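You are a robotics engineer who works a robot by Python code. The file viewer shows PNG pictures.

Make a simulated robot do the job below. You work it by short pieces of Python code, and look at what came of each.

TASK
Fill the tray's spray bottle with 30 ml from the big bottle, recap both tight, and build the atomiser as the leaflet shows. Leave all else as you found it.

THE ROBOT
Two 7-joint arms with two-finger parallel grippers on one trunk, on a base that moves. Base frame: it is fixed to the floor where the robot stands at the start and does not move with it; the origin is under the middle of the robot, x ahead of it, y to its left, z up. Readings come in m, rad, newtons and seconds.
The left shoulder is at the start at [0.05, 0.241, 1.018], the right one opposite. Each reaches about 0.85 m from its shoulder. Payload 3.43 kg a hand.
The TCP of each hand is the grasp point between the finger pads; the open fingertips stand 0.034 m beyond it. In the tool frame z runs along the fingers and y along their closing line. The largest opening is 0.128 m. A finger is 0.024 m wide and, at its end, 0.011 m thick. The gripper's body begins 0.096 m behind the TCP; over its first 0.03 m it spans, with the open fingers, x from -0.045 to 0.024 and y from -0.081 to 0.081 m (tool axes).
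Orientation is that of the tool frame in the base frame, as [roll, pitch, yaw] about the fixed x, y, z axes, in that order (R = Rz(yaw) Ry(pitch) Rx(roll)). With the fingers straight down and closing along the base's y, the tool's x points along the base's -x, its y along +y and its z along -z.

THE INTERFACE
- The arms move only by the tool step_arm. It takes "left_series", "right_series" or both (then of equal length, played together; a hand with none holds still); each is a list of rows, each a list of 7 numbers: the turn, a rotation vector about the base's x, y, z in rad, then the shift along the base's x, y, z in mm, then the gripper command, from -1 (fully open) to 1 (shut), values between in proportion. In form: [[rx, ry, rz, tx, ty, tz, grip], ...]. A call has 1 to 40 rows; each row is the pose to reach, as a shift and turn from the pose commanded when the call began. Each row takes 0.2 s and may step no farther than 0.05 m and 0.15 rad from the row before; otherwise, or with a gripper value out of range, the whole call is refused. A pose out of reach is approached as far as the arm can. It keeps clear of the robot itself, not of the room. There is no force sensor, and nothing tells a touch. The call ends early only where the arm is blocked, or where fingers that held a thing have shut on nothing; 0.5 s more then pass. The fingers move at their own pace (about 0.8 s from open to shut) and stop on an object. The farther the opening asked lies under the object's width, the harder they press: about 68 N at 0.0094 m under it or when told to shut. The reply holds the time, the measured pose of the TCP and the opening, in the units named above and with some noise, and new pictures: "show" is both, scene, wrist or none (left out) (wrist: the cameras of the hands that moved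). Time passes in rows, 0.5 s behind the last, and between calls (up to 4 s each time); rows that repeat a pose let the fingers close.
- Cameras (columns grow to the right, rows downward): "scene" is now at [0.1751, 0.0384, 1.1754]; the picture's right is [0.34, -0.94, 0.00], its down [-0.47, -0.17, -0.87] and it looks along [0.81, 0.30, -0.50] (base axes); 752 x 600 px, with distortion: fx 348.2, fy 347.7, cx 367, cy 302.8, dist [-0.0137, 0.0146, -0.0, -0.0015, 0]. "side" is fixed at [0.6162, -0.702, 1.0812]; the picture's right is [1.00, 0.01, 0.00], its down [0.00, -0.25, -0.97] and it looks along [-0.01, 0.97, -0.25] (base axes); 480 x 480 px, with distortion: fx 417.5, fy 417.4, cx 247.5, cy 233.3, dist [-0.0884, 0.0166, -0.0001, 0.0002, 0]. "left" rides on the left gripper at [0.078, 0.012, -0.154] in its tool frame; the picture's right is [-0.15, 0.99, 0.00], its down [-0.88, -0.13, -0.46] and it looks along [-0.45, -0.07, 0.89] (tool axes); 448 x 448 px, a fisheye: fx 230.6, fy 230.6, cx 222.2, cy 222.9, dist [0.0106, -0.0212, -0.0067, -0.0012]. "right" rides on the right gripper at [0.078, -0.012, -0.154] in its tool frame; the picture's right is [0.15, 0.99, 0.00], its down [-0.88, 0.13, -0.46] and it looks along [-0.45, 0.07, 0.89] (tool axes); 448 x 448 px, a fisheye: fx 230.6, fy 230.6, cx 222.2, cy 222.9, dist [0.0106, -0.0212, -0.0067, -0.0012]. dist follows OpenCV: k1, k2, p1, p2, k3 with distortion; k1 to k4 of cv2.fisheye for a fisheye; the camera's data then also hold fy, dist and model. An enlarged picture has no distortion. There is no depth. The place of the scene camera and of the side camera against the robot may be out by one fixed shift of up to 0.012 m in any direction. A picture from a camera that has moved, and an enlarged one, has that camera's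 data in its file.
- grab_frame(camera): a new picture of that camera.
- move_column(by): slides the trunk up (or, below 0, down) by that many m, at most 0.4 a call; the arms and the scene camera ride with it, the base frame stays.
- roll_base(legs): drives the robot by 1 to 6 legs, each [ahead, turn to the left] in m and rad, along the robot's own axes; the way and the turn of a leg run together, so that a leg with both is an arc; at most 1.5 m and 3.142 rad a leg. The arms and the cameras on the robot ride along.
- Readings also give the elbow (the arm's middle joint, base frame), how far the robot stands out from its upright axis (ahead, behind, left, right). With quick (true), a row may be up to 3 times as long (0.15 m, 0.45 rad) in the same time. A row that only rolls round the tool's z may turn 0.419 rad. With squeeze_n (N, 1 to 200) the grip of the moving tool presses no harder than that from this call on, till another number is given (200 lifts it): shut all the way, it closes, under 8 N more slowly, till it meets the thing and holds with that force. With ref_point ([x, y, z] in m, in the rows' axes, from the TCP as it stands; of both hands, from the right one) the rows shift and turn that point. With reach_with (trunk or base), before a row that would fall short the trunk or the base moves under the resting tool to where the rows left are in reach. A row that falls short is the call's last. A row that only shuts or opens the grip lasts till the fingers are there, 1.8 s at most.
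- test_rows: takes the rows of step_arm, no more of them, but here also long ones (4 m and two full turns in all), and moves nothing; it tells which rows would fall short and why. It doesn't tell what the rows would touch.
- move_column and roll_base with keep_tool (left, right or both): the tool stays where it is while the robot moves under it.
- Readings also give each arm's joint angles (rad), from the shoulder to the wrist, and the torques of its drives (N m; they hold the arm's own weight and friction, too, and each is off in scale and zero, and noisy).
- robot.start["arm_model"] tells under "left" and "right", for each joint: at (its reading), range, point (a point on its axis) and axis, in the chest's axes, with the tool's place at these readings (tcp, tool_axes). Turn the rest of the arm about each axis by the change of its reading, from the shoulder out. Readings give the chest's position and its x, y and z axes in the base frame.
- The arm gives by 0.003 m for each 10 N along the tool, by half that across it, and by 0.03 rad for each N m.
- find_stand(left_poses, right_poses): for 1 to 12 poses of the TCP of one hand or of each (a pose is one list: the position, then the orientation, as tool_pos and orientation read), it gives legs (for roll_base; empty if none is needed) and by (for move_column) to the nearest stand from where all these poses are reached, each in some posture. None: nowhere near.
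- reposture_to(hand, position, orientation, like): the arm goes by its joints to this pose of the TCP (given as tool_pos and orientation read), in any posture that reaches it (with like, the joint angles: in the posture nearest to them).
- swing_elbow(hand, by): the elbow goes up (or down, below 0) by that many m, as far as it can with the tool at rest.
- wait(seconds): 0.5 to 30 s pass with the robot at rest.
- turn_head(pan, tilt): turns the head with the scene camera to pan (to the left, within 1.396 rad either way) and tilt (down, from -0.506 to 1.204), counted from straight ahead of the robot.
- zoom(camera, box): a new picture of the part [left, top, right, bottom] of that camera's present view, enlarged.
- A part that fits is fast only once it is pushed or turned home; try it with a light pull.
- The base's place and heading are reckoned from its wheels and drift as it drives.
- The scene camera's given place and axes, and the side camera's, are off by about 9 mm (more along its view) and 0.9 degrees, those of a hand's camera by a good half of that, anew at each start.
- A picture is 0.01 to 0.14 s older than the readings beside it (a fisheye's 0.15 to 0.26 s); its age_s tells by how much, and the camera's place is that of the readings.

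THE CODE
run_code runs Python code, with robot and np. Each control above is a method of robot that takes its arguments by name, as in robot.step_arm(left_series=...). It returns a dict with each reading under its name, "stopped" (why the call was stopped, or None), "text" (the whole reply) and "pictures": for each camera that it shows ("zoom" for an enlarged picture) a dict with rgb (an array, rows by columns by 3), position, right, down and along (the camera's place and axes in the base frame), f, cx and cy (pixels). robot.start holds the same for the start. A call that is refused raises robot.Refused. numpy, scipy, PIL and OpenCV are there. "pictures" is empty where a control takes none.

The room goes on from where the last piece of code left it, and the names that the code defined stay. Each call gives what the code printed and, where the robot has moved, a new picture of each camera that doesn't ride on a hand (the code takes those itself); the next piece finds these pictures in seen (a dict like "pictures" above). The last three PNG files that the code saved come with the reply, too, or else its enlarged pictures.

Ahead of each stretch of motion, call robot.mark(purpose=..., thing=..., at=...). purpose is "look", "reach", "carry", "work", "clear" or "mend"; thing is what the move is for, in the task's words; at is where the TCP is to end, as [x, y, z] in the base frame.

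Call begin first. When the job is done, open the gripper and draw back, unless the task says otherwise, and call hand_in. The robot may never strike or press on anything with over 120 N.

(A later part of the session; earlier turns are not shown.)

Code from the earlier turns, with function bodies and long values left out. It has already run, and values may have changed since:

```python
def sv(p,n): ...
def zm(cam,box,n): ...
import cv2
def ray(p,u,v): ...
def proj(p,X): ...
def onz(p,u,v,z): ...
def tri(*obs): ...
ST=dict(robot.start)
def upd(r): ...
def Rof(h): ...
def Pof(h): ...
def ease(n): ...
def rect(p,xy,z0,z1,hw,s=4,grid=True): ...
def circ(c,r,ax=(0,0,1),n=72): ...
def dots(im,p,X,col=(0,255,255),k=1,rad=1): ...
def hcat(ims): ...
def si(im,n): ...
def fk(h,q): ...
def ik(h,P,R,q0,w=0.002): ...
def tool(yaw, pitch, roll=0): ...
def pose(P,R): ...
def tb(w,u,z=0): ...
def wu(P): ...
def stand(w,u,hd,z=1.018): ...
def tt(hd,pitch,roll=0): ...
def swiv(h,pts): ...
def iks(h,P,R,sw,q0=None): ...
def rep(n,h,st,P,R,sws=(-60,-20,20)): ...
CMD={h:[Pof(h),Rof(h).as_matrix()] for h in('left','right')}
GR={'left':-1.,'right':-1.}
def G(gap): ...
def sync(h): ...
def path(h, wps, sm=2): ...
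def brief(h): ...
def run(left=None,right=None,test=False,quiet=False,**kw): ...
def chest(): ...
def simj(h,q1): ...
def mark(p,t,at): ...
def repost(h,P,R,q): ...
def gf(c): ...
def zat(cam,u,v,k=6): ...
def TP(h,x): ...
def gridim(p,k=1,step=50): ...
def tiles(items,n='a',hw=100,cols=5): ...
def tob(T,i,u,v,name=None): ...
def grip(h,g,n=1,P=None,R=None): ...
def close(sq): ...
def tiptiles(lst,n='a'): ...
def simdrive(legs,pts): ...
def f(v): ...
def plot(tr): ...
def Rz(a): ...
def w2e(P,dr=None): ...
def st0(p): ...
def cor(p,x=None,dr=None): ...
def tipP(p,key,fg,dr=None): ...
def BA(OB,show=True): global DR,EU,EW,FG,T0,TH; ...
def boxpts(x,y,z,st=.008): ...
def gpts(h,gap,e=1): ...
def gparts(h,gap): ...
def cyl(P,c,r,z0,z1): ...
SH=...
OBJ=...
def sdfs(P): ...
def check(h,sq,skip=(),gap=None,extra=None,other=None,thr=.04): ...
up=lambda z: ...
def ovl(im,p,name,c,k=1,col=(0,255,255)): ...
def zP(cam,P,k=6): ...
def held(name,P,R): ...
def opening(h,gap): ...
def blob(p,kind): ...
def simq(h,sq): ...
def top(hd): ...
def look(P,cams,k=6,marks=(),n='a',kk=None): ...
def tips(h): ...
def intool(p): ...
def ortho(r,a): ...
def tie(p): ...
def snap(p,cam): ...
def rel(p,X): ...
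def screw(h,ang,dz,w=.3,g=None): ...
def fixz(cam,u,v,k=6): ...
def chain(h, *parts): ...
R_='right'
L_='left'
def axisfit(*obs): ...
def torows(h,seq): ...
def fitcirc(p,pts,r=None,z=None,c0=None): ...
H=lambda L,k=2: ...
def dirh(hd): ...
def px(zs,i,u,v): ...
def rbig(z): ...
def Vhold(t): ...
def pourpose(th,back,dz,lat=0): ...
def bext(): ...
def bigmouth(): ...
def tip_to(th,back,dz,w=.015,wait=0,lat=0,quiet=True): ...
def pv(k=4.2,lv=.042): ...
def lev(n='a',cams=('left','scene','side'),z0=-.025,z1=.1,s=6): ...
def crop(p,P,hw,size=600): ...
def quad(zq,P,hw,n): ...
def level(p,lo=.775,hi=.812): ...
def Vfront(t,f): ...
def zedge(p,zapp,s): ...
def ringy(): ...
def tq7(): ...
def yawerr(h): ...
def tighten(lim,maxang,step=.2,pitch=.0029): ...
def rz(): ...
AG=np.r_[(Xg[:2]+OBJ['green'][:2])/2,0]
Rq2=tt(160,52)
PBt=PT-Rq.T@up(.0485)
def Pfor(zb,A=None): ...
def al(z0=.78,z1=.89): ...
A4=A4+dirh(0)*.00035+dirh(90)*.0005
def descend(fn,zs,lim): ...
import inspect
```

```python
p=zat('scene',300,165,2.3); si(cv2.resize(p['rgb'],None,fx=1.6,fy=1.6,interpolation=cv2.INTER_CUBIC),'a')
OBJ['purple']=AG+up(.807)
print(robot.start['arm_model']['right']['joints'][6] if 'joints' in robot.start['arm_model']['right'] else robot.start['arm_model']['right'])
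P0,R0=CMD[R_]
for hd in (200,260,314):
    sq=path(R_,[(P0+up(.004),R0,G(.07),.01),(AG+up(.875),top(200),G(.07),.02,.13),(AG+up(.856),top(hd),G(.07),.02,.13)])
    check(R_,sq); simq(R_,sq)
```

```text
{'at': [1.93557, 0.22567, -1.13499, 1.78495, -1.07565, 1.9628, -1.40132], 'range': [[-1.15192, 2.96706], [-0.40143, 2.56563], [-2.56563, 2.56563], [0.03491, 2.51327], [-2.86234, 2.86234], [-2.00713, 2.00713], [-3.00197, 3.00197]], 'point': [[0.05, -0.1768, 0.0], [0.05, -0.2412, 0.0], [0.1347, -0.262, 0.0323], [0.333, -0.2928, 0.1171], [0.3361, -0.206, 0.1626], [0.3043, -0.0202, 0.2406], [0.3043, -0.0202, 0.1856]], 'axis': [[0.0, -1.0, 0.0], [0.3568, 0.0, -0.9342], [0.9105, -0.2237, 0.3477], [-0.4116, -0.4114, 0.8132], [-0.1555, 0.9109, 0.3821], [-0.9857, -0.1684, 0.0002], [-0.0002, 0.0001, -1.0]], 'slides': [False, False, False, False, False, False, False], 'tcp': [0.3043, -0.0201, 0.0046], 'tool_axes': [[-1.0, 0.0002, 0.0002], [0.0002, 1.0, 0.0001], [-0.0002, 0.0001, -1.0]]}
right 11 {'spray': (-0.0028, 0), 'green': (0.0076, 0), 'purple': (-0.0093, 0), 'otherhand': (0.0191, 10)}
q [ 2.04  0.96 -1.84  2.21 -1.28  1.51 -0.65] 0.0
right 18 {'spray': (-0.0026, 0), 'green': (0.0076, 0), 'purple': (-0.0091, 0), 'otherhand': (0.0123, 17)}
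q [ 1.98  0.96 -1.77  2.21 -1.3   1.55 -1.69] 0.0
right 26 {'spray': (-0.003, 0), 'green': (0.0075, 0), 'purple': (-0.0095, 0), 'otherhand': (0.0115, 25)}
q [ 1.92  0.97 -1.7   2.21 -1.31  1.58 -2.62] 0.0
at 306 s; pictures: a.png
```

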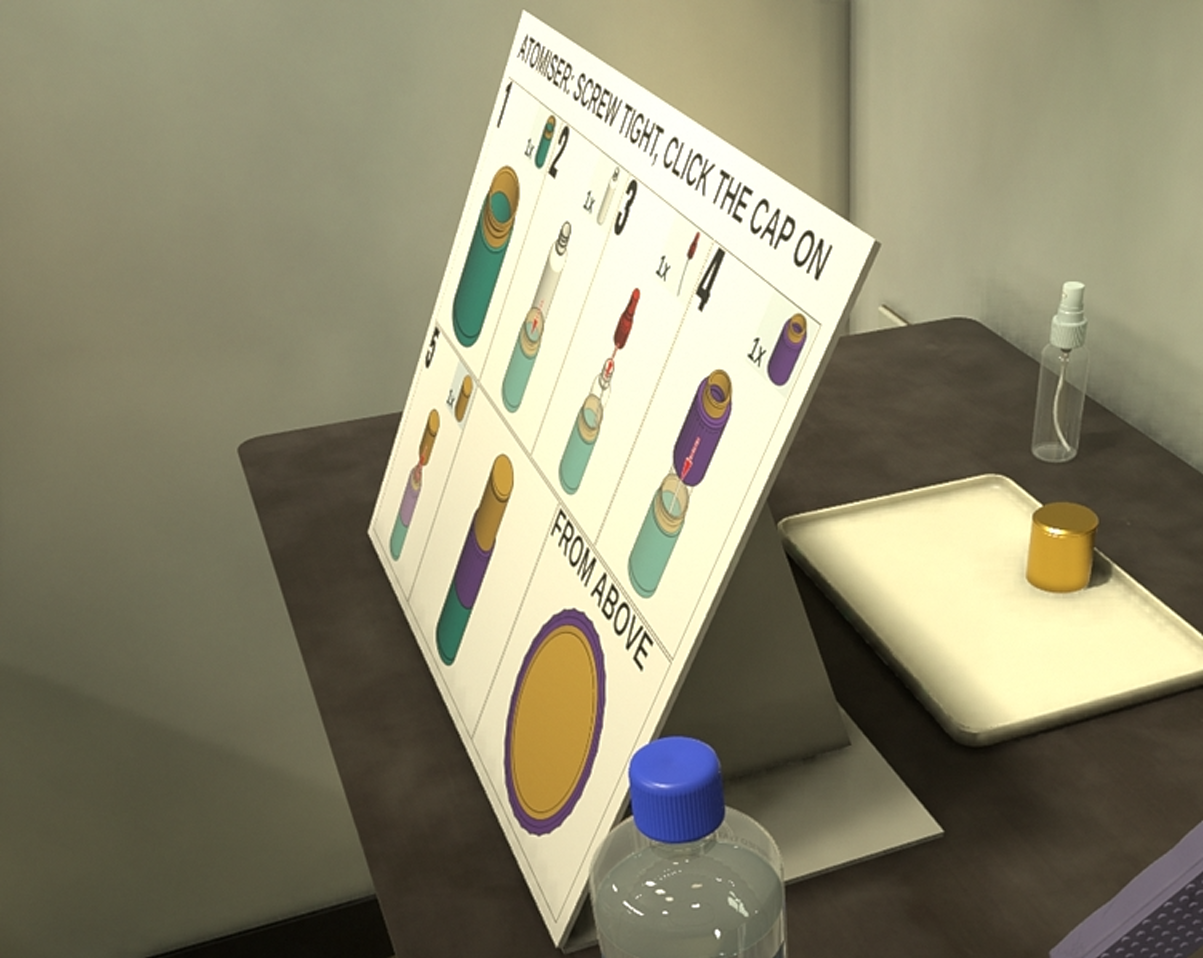

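```python
P0,R0=CMD[R_]; ZS=.862
sq=chain(R_,lambda:[(P0+up(.0035),R0,1.),(P0+up(.0035),R0,G(.066))],lambda:path(R_,[(A4+up(.870),top(205),G(.066),.02,.13),(A4+up(ZS),top(314),G(.062),.02,.14)]))
check(R_,sq[2:]); simq(R_,sq)
mark('reach','purple sleeve',A4+up(ZS))
r=run(right=sq)
zq=al()
```

```text
right 24 {'spray': (0.0146, 23), 'green': (0.0162, 0), 'purple': (0.0081, 23), 'otherhand': (0.0185, 23)}
q [ 1.94  0.97 -1.69  2.2  -1.3   1.59 -2.62] 0.0
right P [ 0.578  -0.4082  0.8635] wu [0.1678 0.0777] err mm [-0.2 -0.1  1.5] rot err [0.001 0.002 0.005] gap 0.063
   q [1.937, 0.967, -1.689, 2.203, -1.295, 1.595, -2.627] tq [11.96, -1.52, 4.12, -1.22, -0.1, 0.07, -0.06] elbow [ 0.453 -0.022] 1.0842 chest z 1.0188 t 311.8
at 312 s; pictures: scene, side, b.png
```

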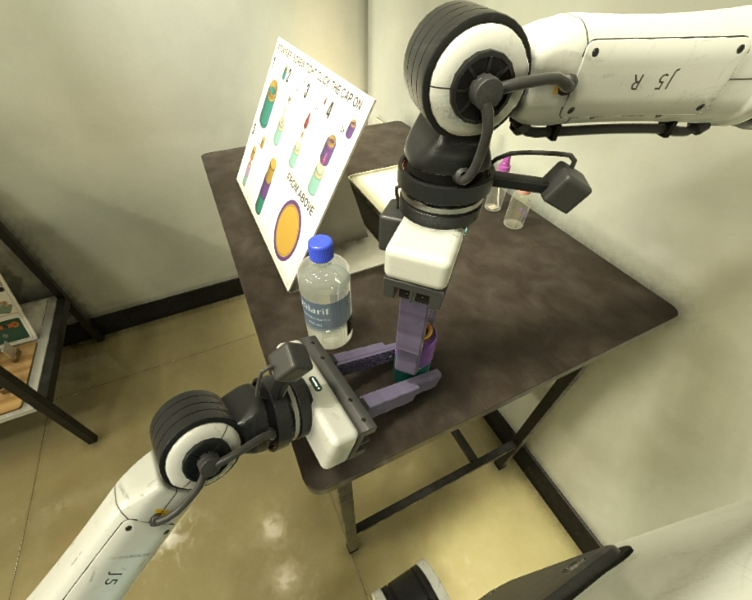

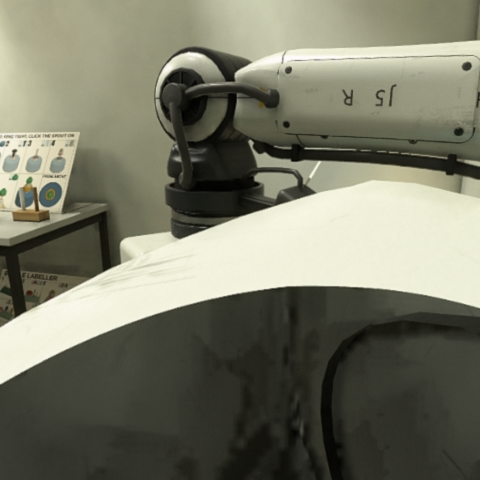

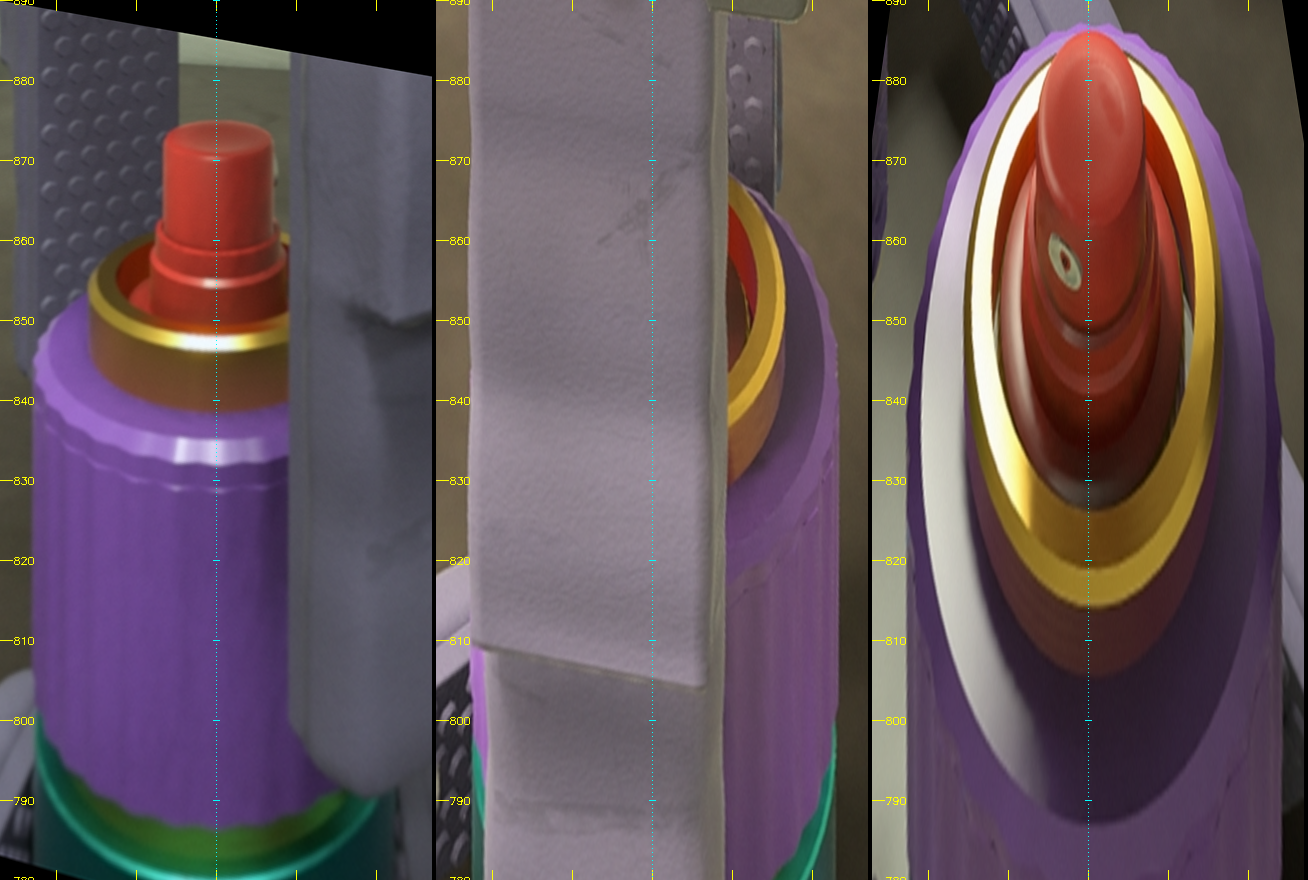

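```python
mark('work','purple sleeve',A4+up(ZS-.0045))
r=run(right=grip(R_,1.),squeeze_n=45,quiet=True); print(ST['right_finger_gap'])
sq=chain(R_,lambda:[(A4+up(ZS-.002),CMD[R_][1],1.)],lambda:screw(R_,-5.2,-.0024,.3))
check(R_,sq,gap=.045,skip=('purple','spray'))
r=run(right=sq); brief(L_)
zq=al()
```

```text
0.0443
right 21 {'green': (0.0119, 20), 'otherhand': (0.0181, 14)}
right P [ 0.5792 -0.4078  0.8607] wu [0.1689 0.0783] err mm [1.  0.3 3.1] rot err [ 0.004 -0.006 -0.005] gap 0.0443
   q [2.313, 0.885, -2.129, 2.208, -1.182, 1.36, 2.508] tq [10.18, -4.57, 2.27, -0.19, 0.38, -0.04, -0.03] elbow [ 0.436 -0.045] 1.1555 chest z 1.0191 t 317.6
left P [ 0.5646 -0.4075  0.7866] wu [0.1546 0.0757] err mm [-0.7 -1.4  0.3] rot err [ 0.004 -0.003  0.001] gap 0.044
   q [0.496, 0.161, -0.972, 1.909, -2.164, 0.859, -0.412] tq [8.9, -2.74, 4.89, 5.07, 0.0, -1.27, 0.12] elbow [-0.304 -0.096] 0.7523 chest z 1.0191 t 317.6
at 318 s; pictures: scene, side, b.png
```

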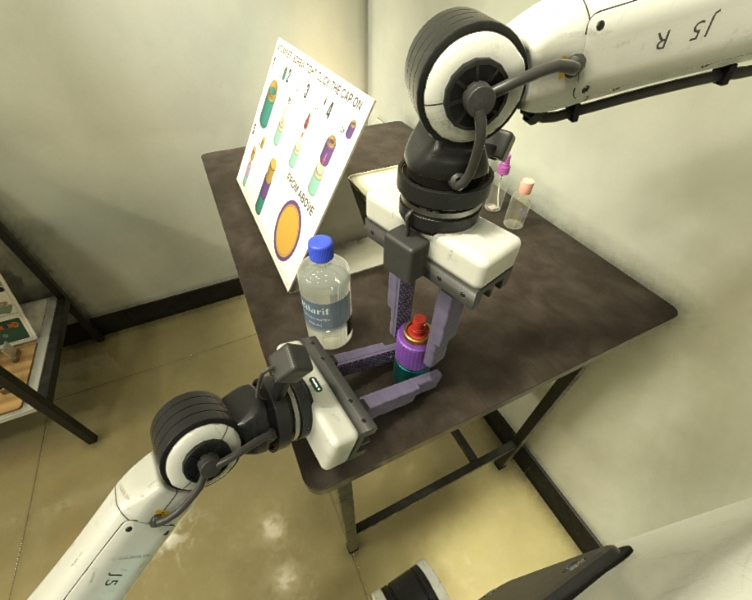

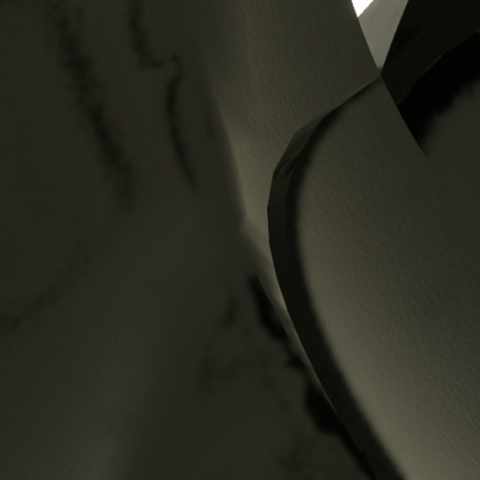

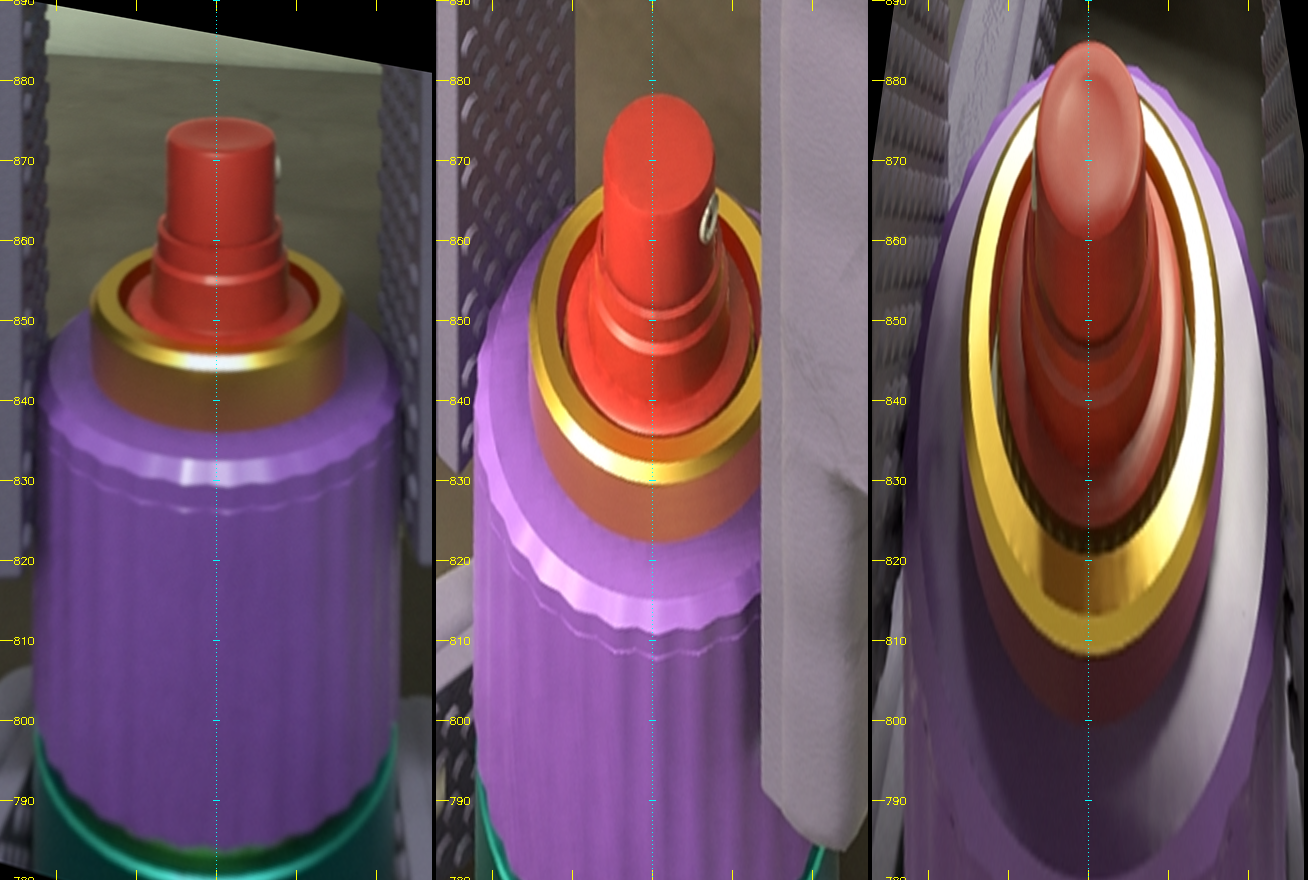

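```python
Z2=ZS-.002
mark('work','purple sleeve',A4+up(Z2-.004))
sq=chain(R_,lambda:[(A4+up(Z2),CMD[R_][1],1.),(A4+up(Z2),CMD[R_][1],G(.06))],lambda:screw(R_,5.2,0,.4),lambda:grip(R_,1.))
r=run(right=sq,squeeze_n=55,quiet=True); print(ST['right_finger_gap'])
sq=screw(R_,-3.6,-.003,.3)
r=run(right=sq); brief(L_)
zq=al(.775,.885)
```

```text
0.044
right P [ 0.5784 -0.4073  0.8598] wu [0.1681 0.0786] err mm [0.2 0.8 2.8] rot err [ 0.008 -0.001 -0.006] gap 0.044
   q [2.18, 0.932, -1.977, 2.208, -1.236, 1.442, 0.939] tq [9.7, -2.95, 2.46, 0.17, 0.39, 0.11, 0.02] elbow [ 0.442 -0.036] 1.1258 chest z 1.0184 t 326.3
left P [ 0.565  -0.4074  0.7865] wu [0.1549 0.0759] err mm [-0.3 -1.3  0.2] rot err [0.003 0.001 0.007] gap 0.044
   q [0.497, 0.159, -0.972, 1.908, -2.168, 0.864, -0.407] tq [8.61, -2.48, 4.51, 5.18, 0.09, -1.22, 0.02] elbow [-0.304 -0.094] 0.7533 chest z 1.0184 t 326.3
at 326 s; pictures: scene, side, b.png
```

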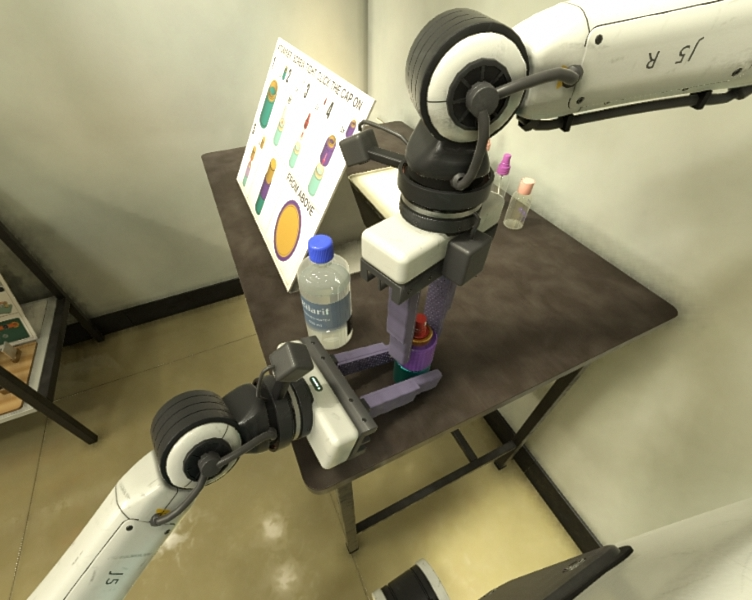

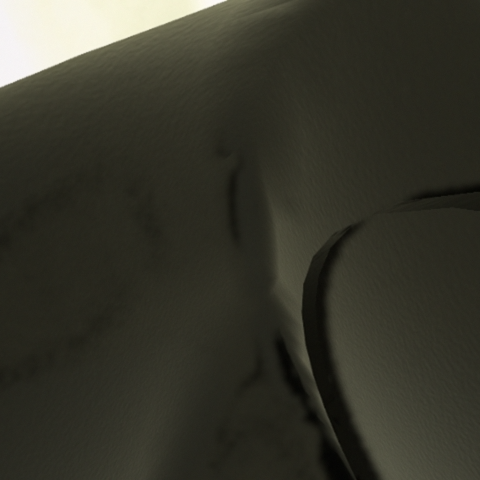

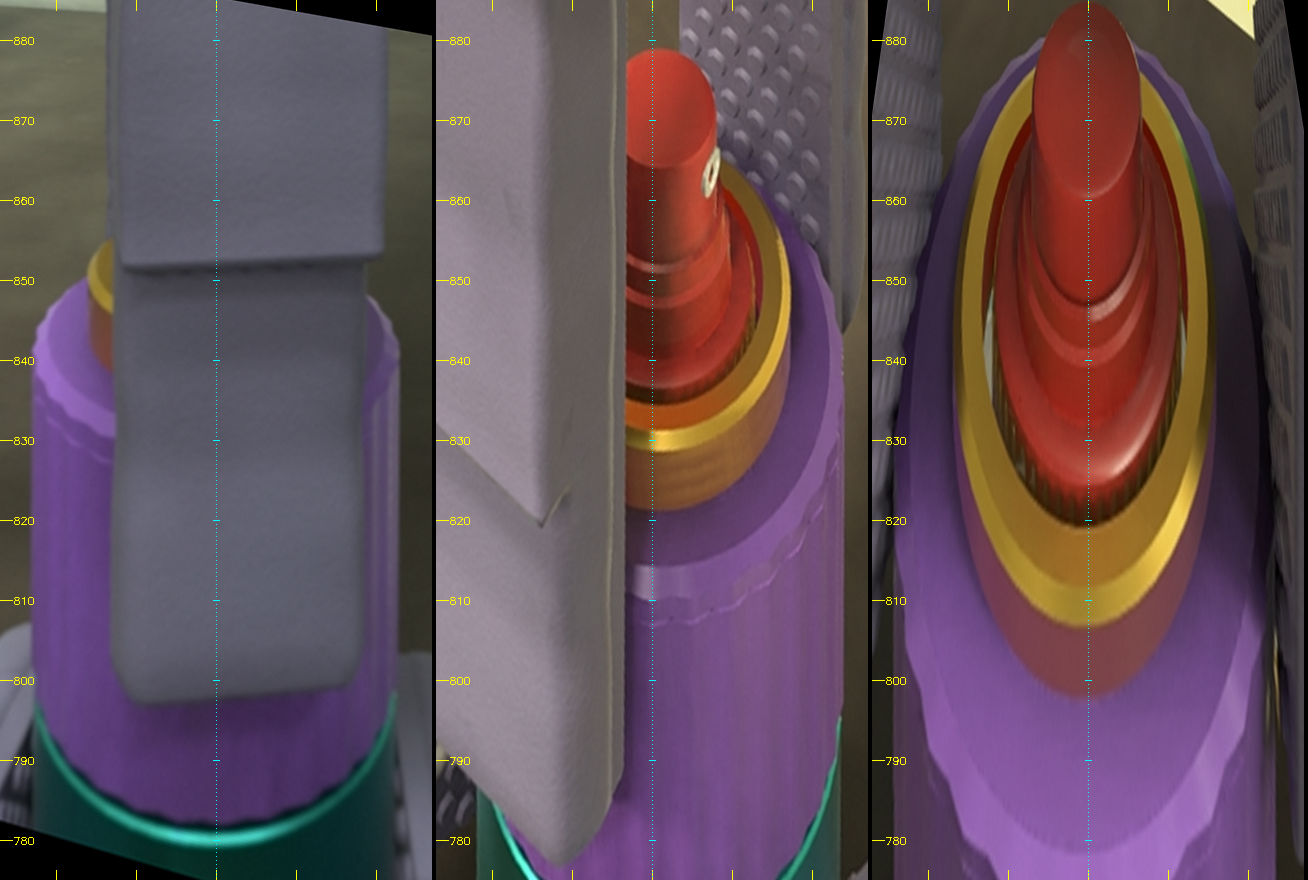

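```python
r=run(left=grip(L_,1.),right=[(CMD[R_][0],Rz(-.3)@CMD[R_][1],1.)],squeeze_n=58,quiet=True); print(tq7(),ST['left_finger_gap'])
tot=tighten(.55,1.3,step=.15)
```

```text
-0.02 0.0436
0.15 tq7 -0.01 q7 1.379 yaw err R,L -0.002 0.005 z 0.8597 gap 0.044
0.3 tq7 -0.02 q7 1.529 yaw err R,L -0.005 0.004 z 0.8589 gap 0.044
0.45 tq7 -0.02 q7 1.676 yaw err R,L -0.004 0.004 z 0.8588 gap 0.044
0.6 tq7 -0.03 q7 1.826 yaw err R,L -0.004 0.004 z 0.8587 gap 0.044
0.75 tq7 -0.07 q7 1.969 yaw err R,L -0.002 0.003 z 0.8587 gap 0.044
0.9 tq7 0.02 q7 2.117 yaw err R,L -0.002 0.001 z 0.8586 gap 0.044
1.05 tq7 -0.03 q7 2.269 yaw err R,L -0.004 0.001 z 0.8585 gap 0.044
1.2 tq7 -0.03 q7 2.405 yaw err R,L -0.004 0.005 z 0.8584 gap 0.044
1.35 tq7 -0.06 q7 2.546 yaw err R,L -0.003 0.005 z 0.8598 gap 0.044
at 332 s; pictures: scene, side
```

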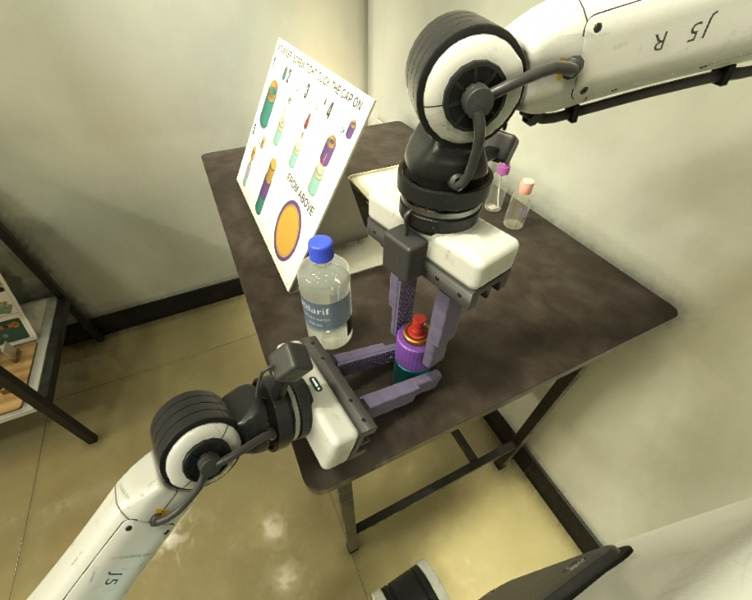

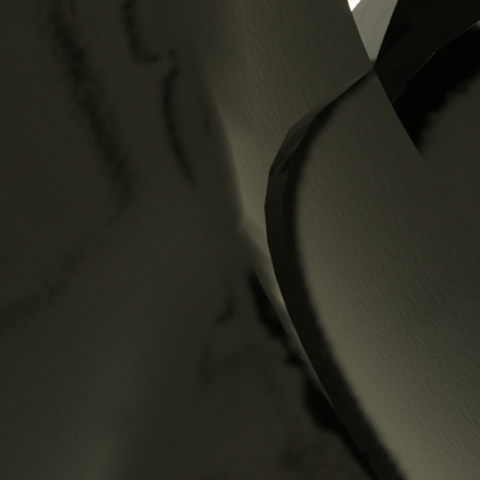

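```python
zq=al(.775,.885)
p=zP('left',AG+up(.8),6); si(cv2.resize(p['rgb'],None,fx=2,fy=2,interpolation=cv2.INTER_CUBIC),'a')
```

```text
at 332 s; pictures: b.png, a.png
```

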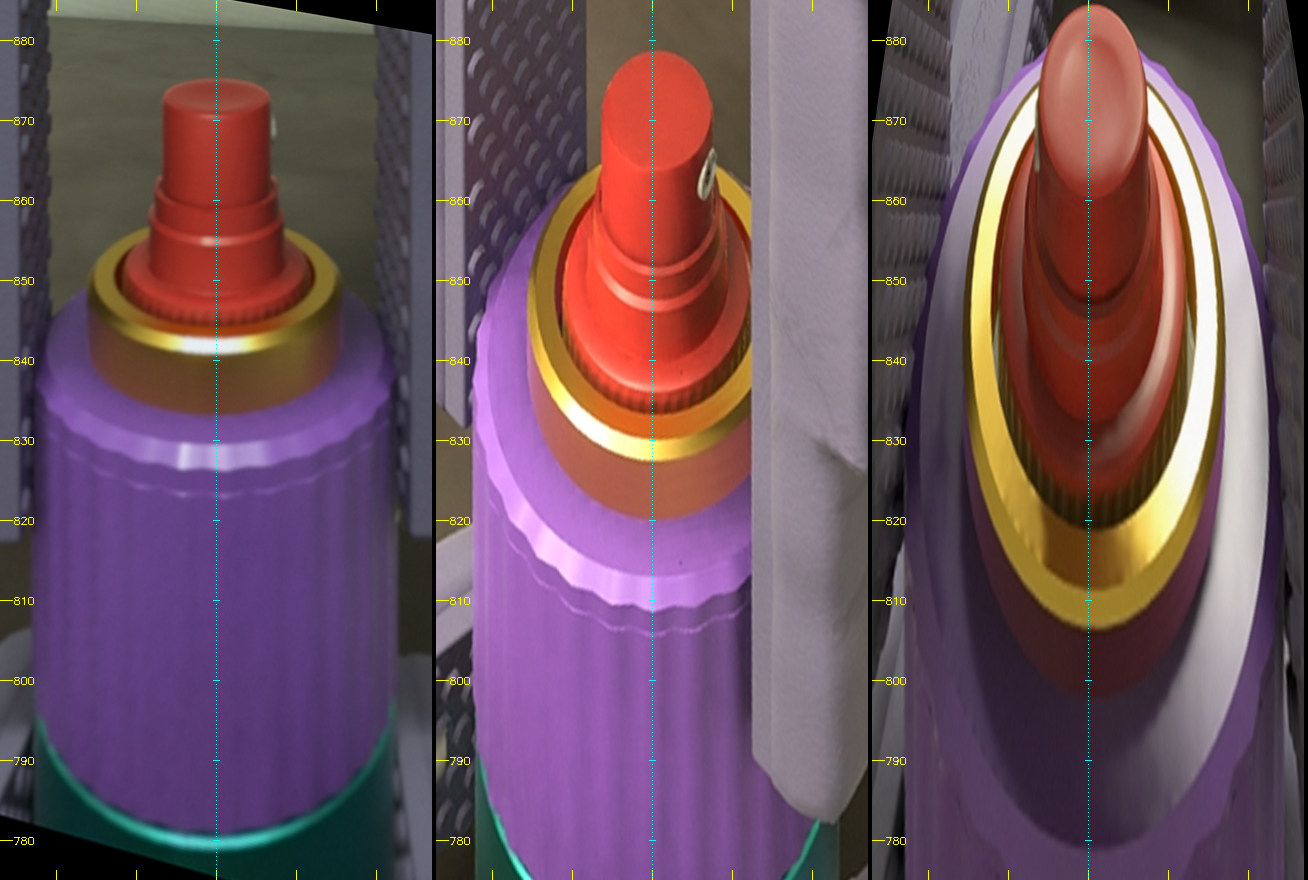

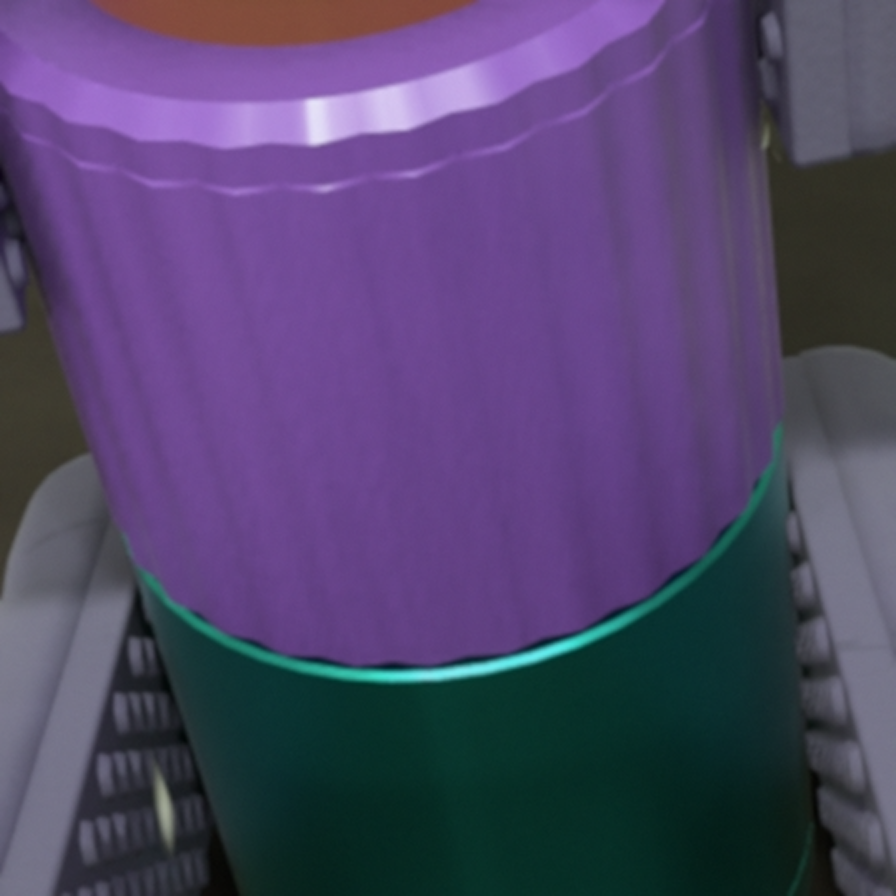

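```python
Z3=.858
mark('work','purple sleeve',A4+up(Z3-.001))
sq=chain(R_,lambda:[(A4+up(Z3),CMD[R_][1],1.),(A4+up(Z3),CMD[R_][1],G(.06))],lambda:screw(R_,3.3,0,.4),lambda:grip(R_,1.))
r=run(right=sq,squeeze_n=42,quiet=True); print(ST['right_finger_gap'])
tot=tighten(.5,3.1,step=.25,pitch=.004)
zq=al(.775,.885)
```

```text
0.0445
0.25 tq7 -0.02 q7 -0.443 yaw err R,L -0.006 0.003 z 0.8609 gap 0.0445
0.5 tq7 -0.03 q7 -0.199 yaw err R,L -0.002 0.004 z 0.8607 gap 0.0445
0.75 tq7 0.03 q7 0.047 yaw err R,L 0.001 0.004 z 0.8606 gap 0.0445
1.0 tq7 0.01 q7 0.291 yaw err R,L -0.002 0.004 z 0.8605 gap 0.0445
1.25 tq7 -0.02 q7 0.538 yaw err R,L 0.0 0.003 z 0.8584 gap 0.0445
1.5 tq7 -0.09 q7 0.787 yaw err R,L -0.001 0.003 z 0.8583 gap 0.0445
1.75 tq7 0.03 q7 1.031 yaw err R,L 0.003 0.003 z 0.8582 gap 0.0445
2.0 tq7 0.16 q7 1.276 yaw err R,L 0.007 -0.002 z 0.8581 gap 0.0445
2.25 tq7 0.38 q7 1.518 yaw err R,L 0.01 -0.01 z 0.8589 gap 0.0443
2.5 tq7 1.13 q7 1.737 yaw err R,L 0.039 -0.035 z 0.8588 gap 0.0443
at 342 s; pictures: scene, side, b.png
```

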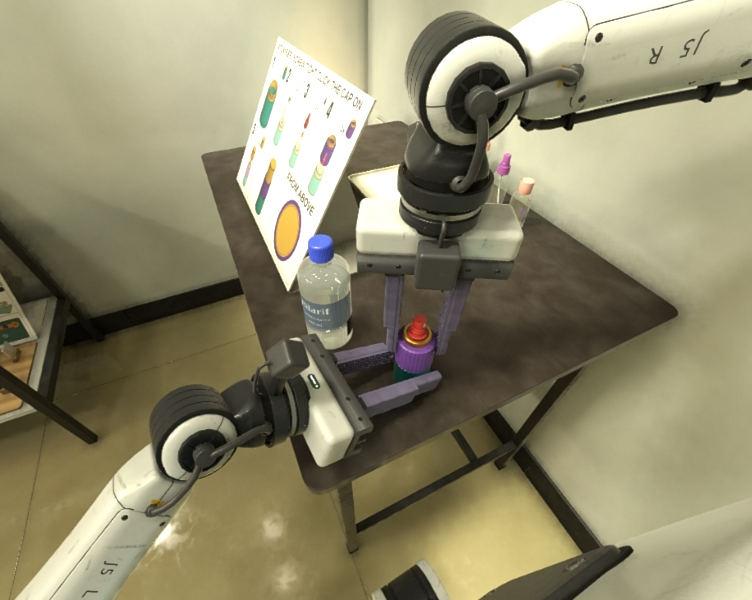

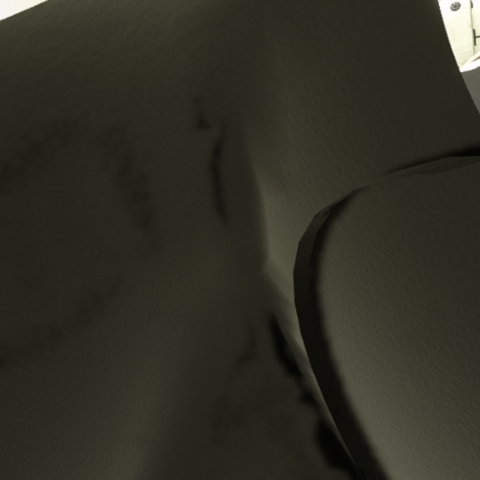

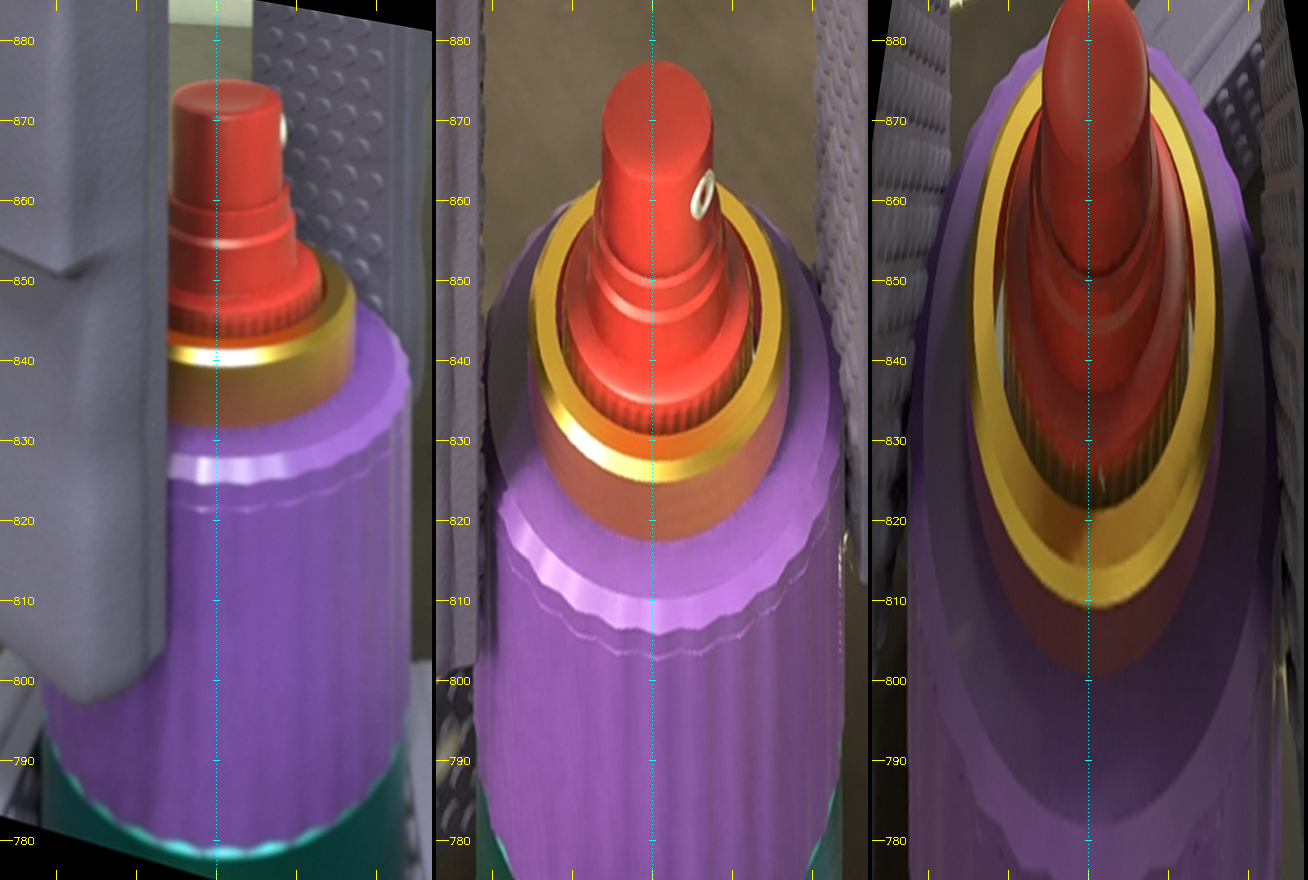

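```python
OBJ['purple']=AG+up(.8035)
GO=OBJ['gold']
def gplan(hd,pt,h=.030,bey=.018):
    Rg=tt(hd,pt); Pg=GO+up(h)-Rg[:,2]*bey; return Pg,Rg
for hd,pt in [(78,52),(78,45),(78,40),(85,45),(70,45),(85,40),(90,35)]:
    Pg,Rg=gplan(hd,pt)
    sq=path(R_,[(CMD[R_][0]+up(.065),None,G(.06),.03),(tb(.36,.25,.93),Rg,G(.06),.045),(Pg-Rg[:,2]*.06,Rg,G(.06),.04),(Pg,Rg,G(.06),.02)])
    print(hd,pt); check(R_,sq[3:],skip=('spray','purple')); run(right=sq,test=True)
```

```text
78 52
right 16 {'gold': (0.01, 13), 'tray': (0.001, 15), 'third': (0.0278, 14), 'table': (0.013, 15)}
19 every row is in reach
78 45
right 17 {'gold': (0.01, 16), 'fourth': (0.0398, 12), 'tray': (0.0012, 16), 'third': (0.0278, 16), 'table': (0.0132, 16)}
20 every row is in reach
78 40
right 18 {'tray': (0.0015, 17), 'gold': (0.01, 15), 'fourth': (0.0372, 14), 'table': (0.0135, 17), 'third': (0.0278, 17)}
21 every row is in reach
85 45
right 17 {'fourth': (0.0283, 12), 'gold': (0.01, 16), 'third': (0.0155, 14), 'tray': (0.0012, 16), 'table': (0.0132, 16)}
20 every row is in reach
70 45
right 17 {'gold': (0.01, 16), 'tray': (0.0012, 16), 'table': (0.0132, 16), 'third': (0.0395, 15)}
20 every row is in reach
85 40
right 18 {'fourth': (0.0193, 15), 'gold': (0.01, 15), 'third': (0.0155, 17), 'table': (0.0135, 17), 'tray': (0.0015, 17)}
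21 every row is in reach
90 35
right 19 {'fourth': (0.0021, 15), 'tray': (0.002, 18), 'gold': (0.01, 16), 'third': (0.0057, 18), 'table': (0.014, 18)}
22 every row is in reach
at 342 s; pictures: scene, side
```

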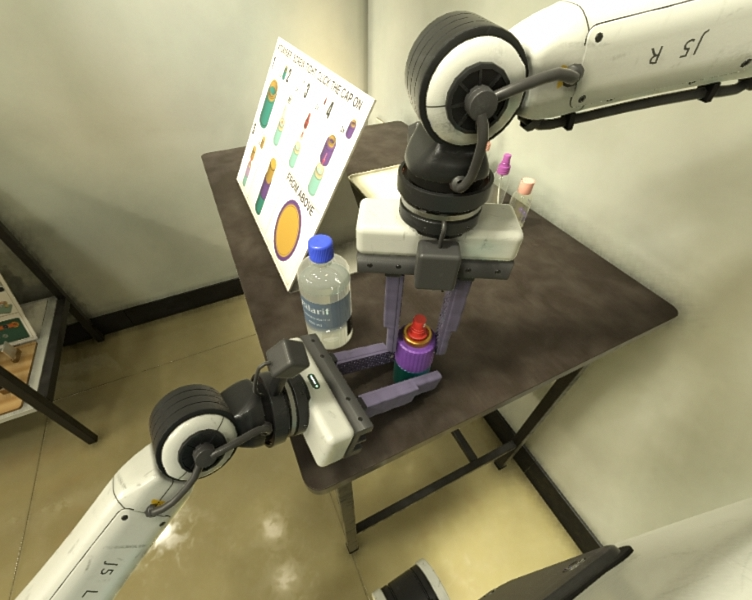

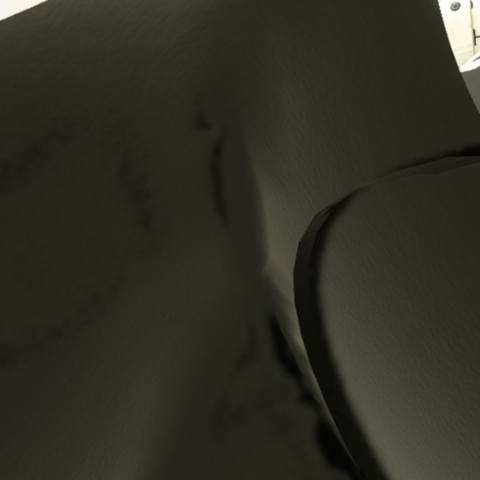

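```python
Pg,Rg=gplan(76,52,.032)
P0,R0=CMD[R_]; R1=Rz(.07)@R0; P1=P0+up(.002)
mark('clear','purple sleeve',P1+up(.07))
r=run(right=[(P1,R1,1.),(P1,R1,G(.062))],quiet=True)
Ppre=Pg-Rg[:,2]*.05+up(.01)
sq=path(R_,[(P1+up(.07),None,G(.062),.03),(tb(.33,.22,.935),tt(72,65),G(.058),.045),(Ppre,Rg,G(.056),.04)])
check(R_,sq)
mark('reach','gold cap',Pg)
r=run(right=sq)
zs=look(GO+up(.02),['right','scene','left','side'],6,[circ(GO,.019),circ(GO+up(.038),.019)])
zq=[zP('left',AG+up(.838),3.6),zP('scene',AG+up(.835),6)]
si(hcat([rect(cor(p),AG,.775,.885,.027,8) for p in zq]),'b')
```

```text
right 16 {'spray': (0.0147, 0), 'green': (0.0228, 0), 'purple': (0.0082, 0), 'otherhand': (0.0227, 0), 'gold': (0.0302, 15)}
right P [ 0.8975 -0.1001  0.8559] wu [0.4207 0.4425] err mm [-0.6  0.7 -0.7] rot err [-0.    -0.002 -0.001] gap 0.0561
   q [1.866, 0.848, -2.054, 1.051, -1.63, 0.864, 0.595] tq [19.98, -2.43, 3.79, -1.09, -0.44, -0.95, -0.04] elbow [0.421 0.008] 1.0742 chest z 1.0183 t 346.9
at 347 s; pictures: scene, side, a.png, b.png
```

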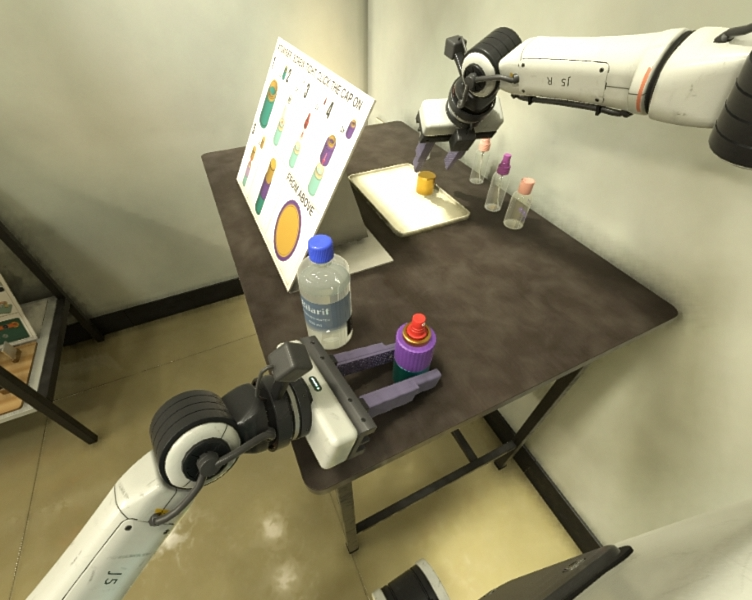

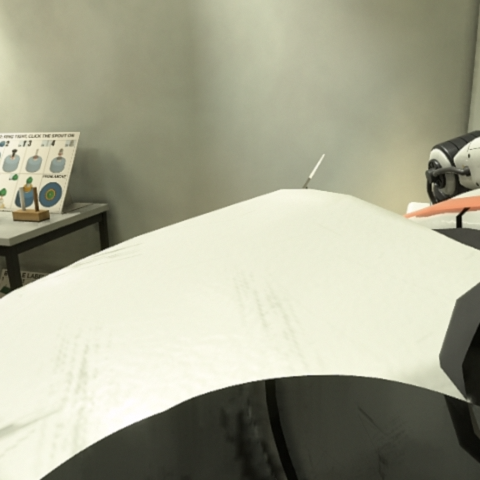

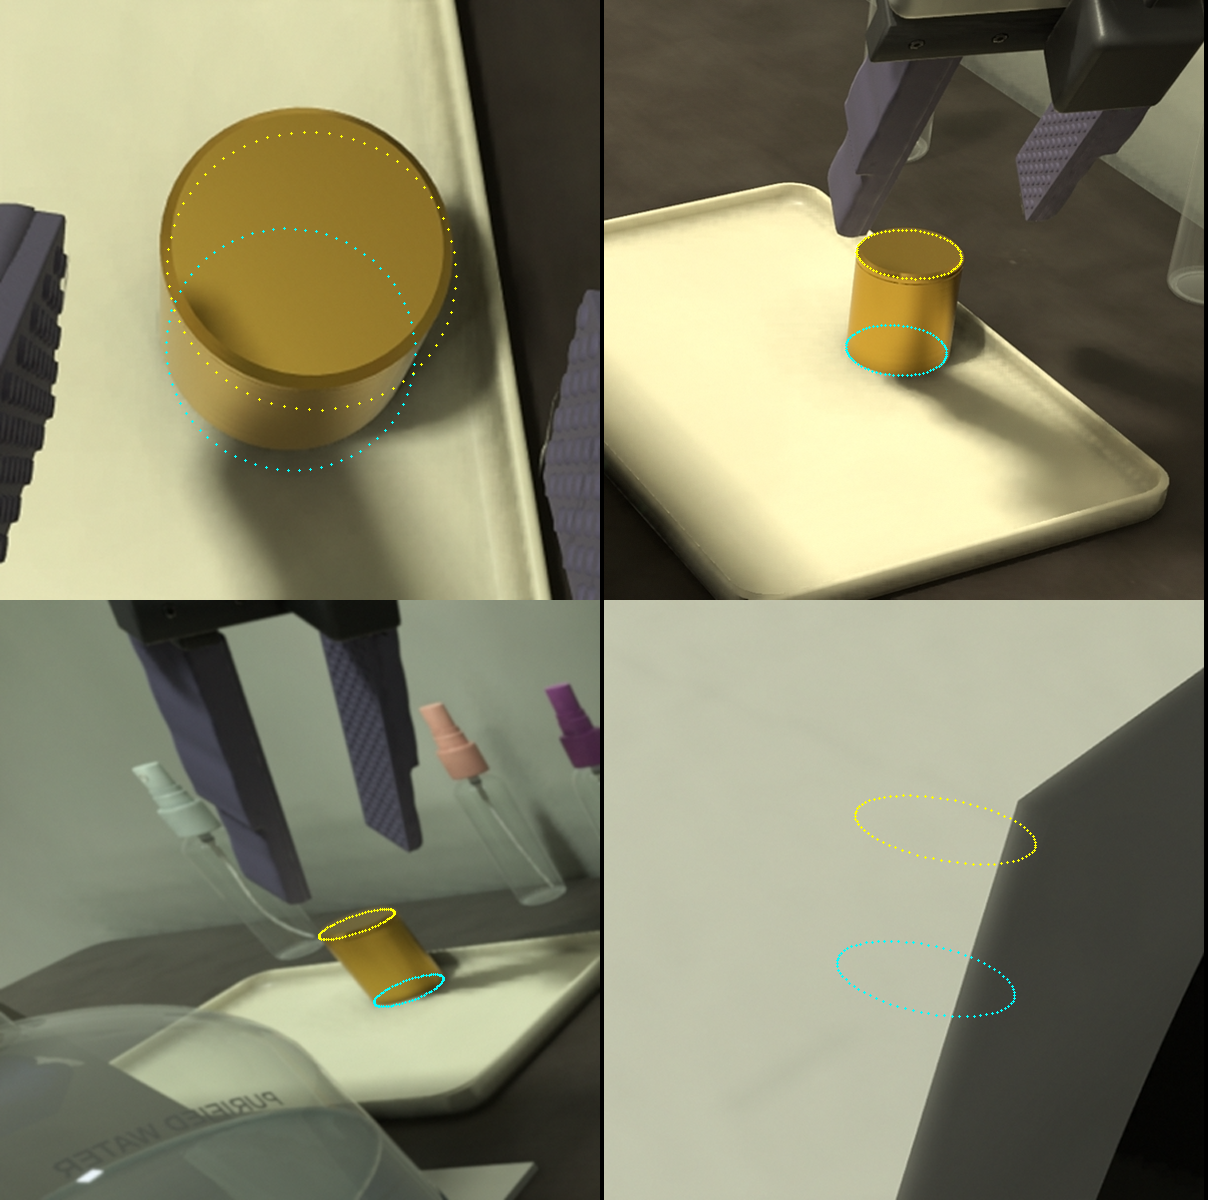

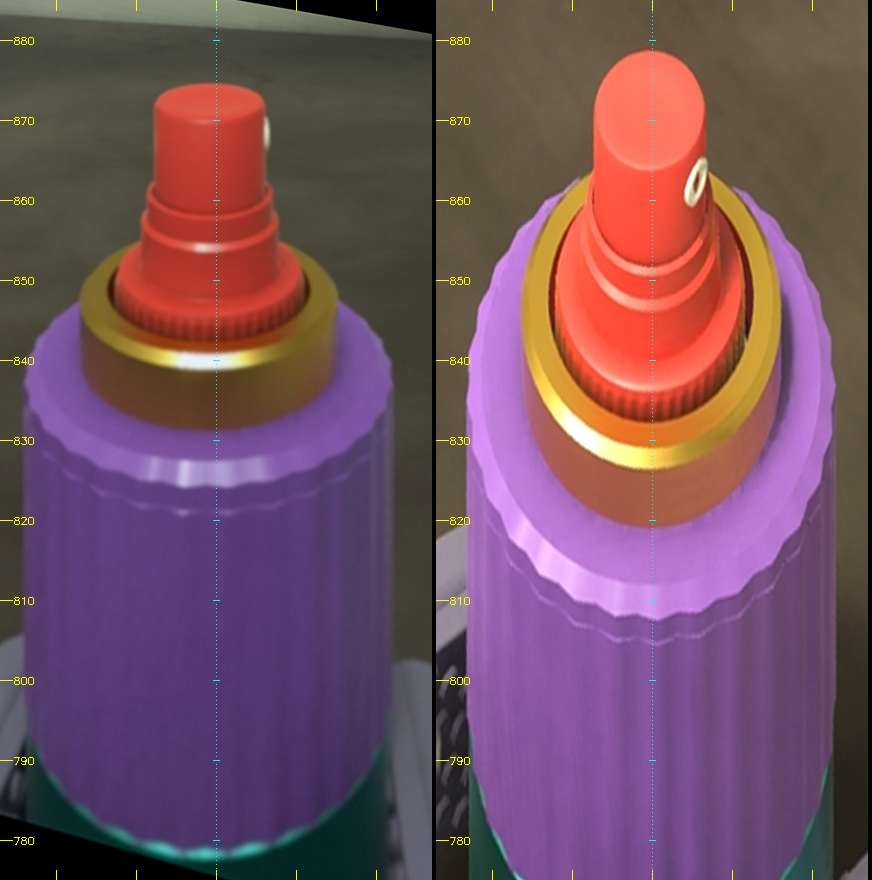

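```python
m=600/zs[0]['rgb'].shape[0]
X=onz(cor(zs[0]),(306+.5)/m-.5,(248+.5)/m-.5,.761+.0375); print(X,wu(X),X-GO)
```

```text
[ 0.9161 -0.0598  0.7985] [0.431  0.4856] [0.0002 0.0031 0.0375]
at 347 s; pictures: none, as the robot has not moved
```

```python
GO=np.array([X[0],X[1],.761]); OBJ['gold']=GO
Pg,Rg=gplan(76,52,.032)
sq=close(path(R_,[(Pg,Rg,G(.053),.02)]))
check(R_,sq[:-1])
r=run(right=sq,squeeze_n=45)
zs=look(GO+up(.02),['right','scene','left'],6,[circ(GO,.019),circ(GO+up(.0375),.019)])
```

```text
right 5 {'gold': (0.0065, 3), 'tray': (0.003, 4), 'third': (0.0318, 2), 'table': (0.015, 4)}
right P [ 0.9112 -0.0719  0.8079] wu [0.4286 0.4728] err mm [-0.2 -2.1  0.7] rot err [ 0.    -0.001  0.   ] gap 0.0379
   q [1.689, 0.723, -1.997, 0.775, -1.534, 0.775, 0.449] tq [20.92, -1.08, 3.25, -1.77, -0.28, -0.93, -0.07] elbow [0.389 0.033] 1.0368 chest z 1.0183 t 349.5
at 350 s; pictures: scene, side, a.png
```

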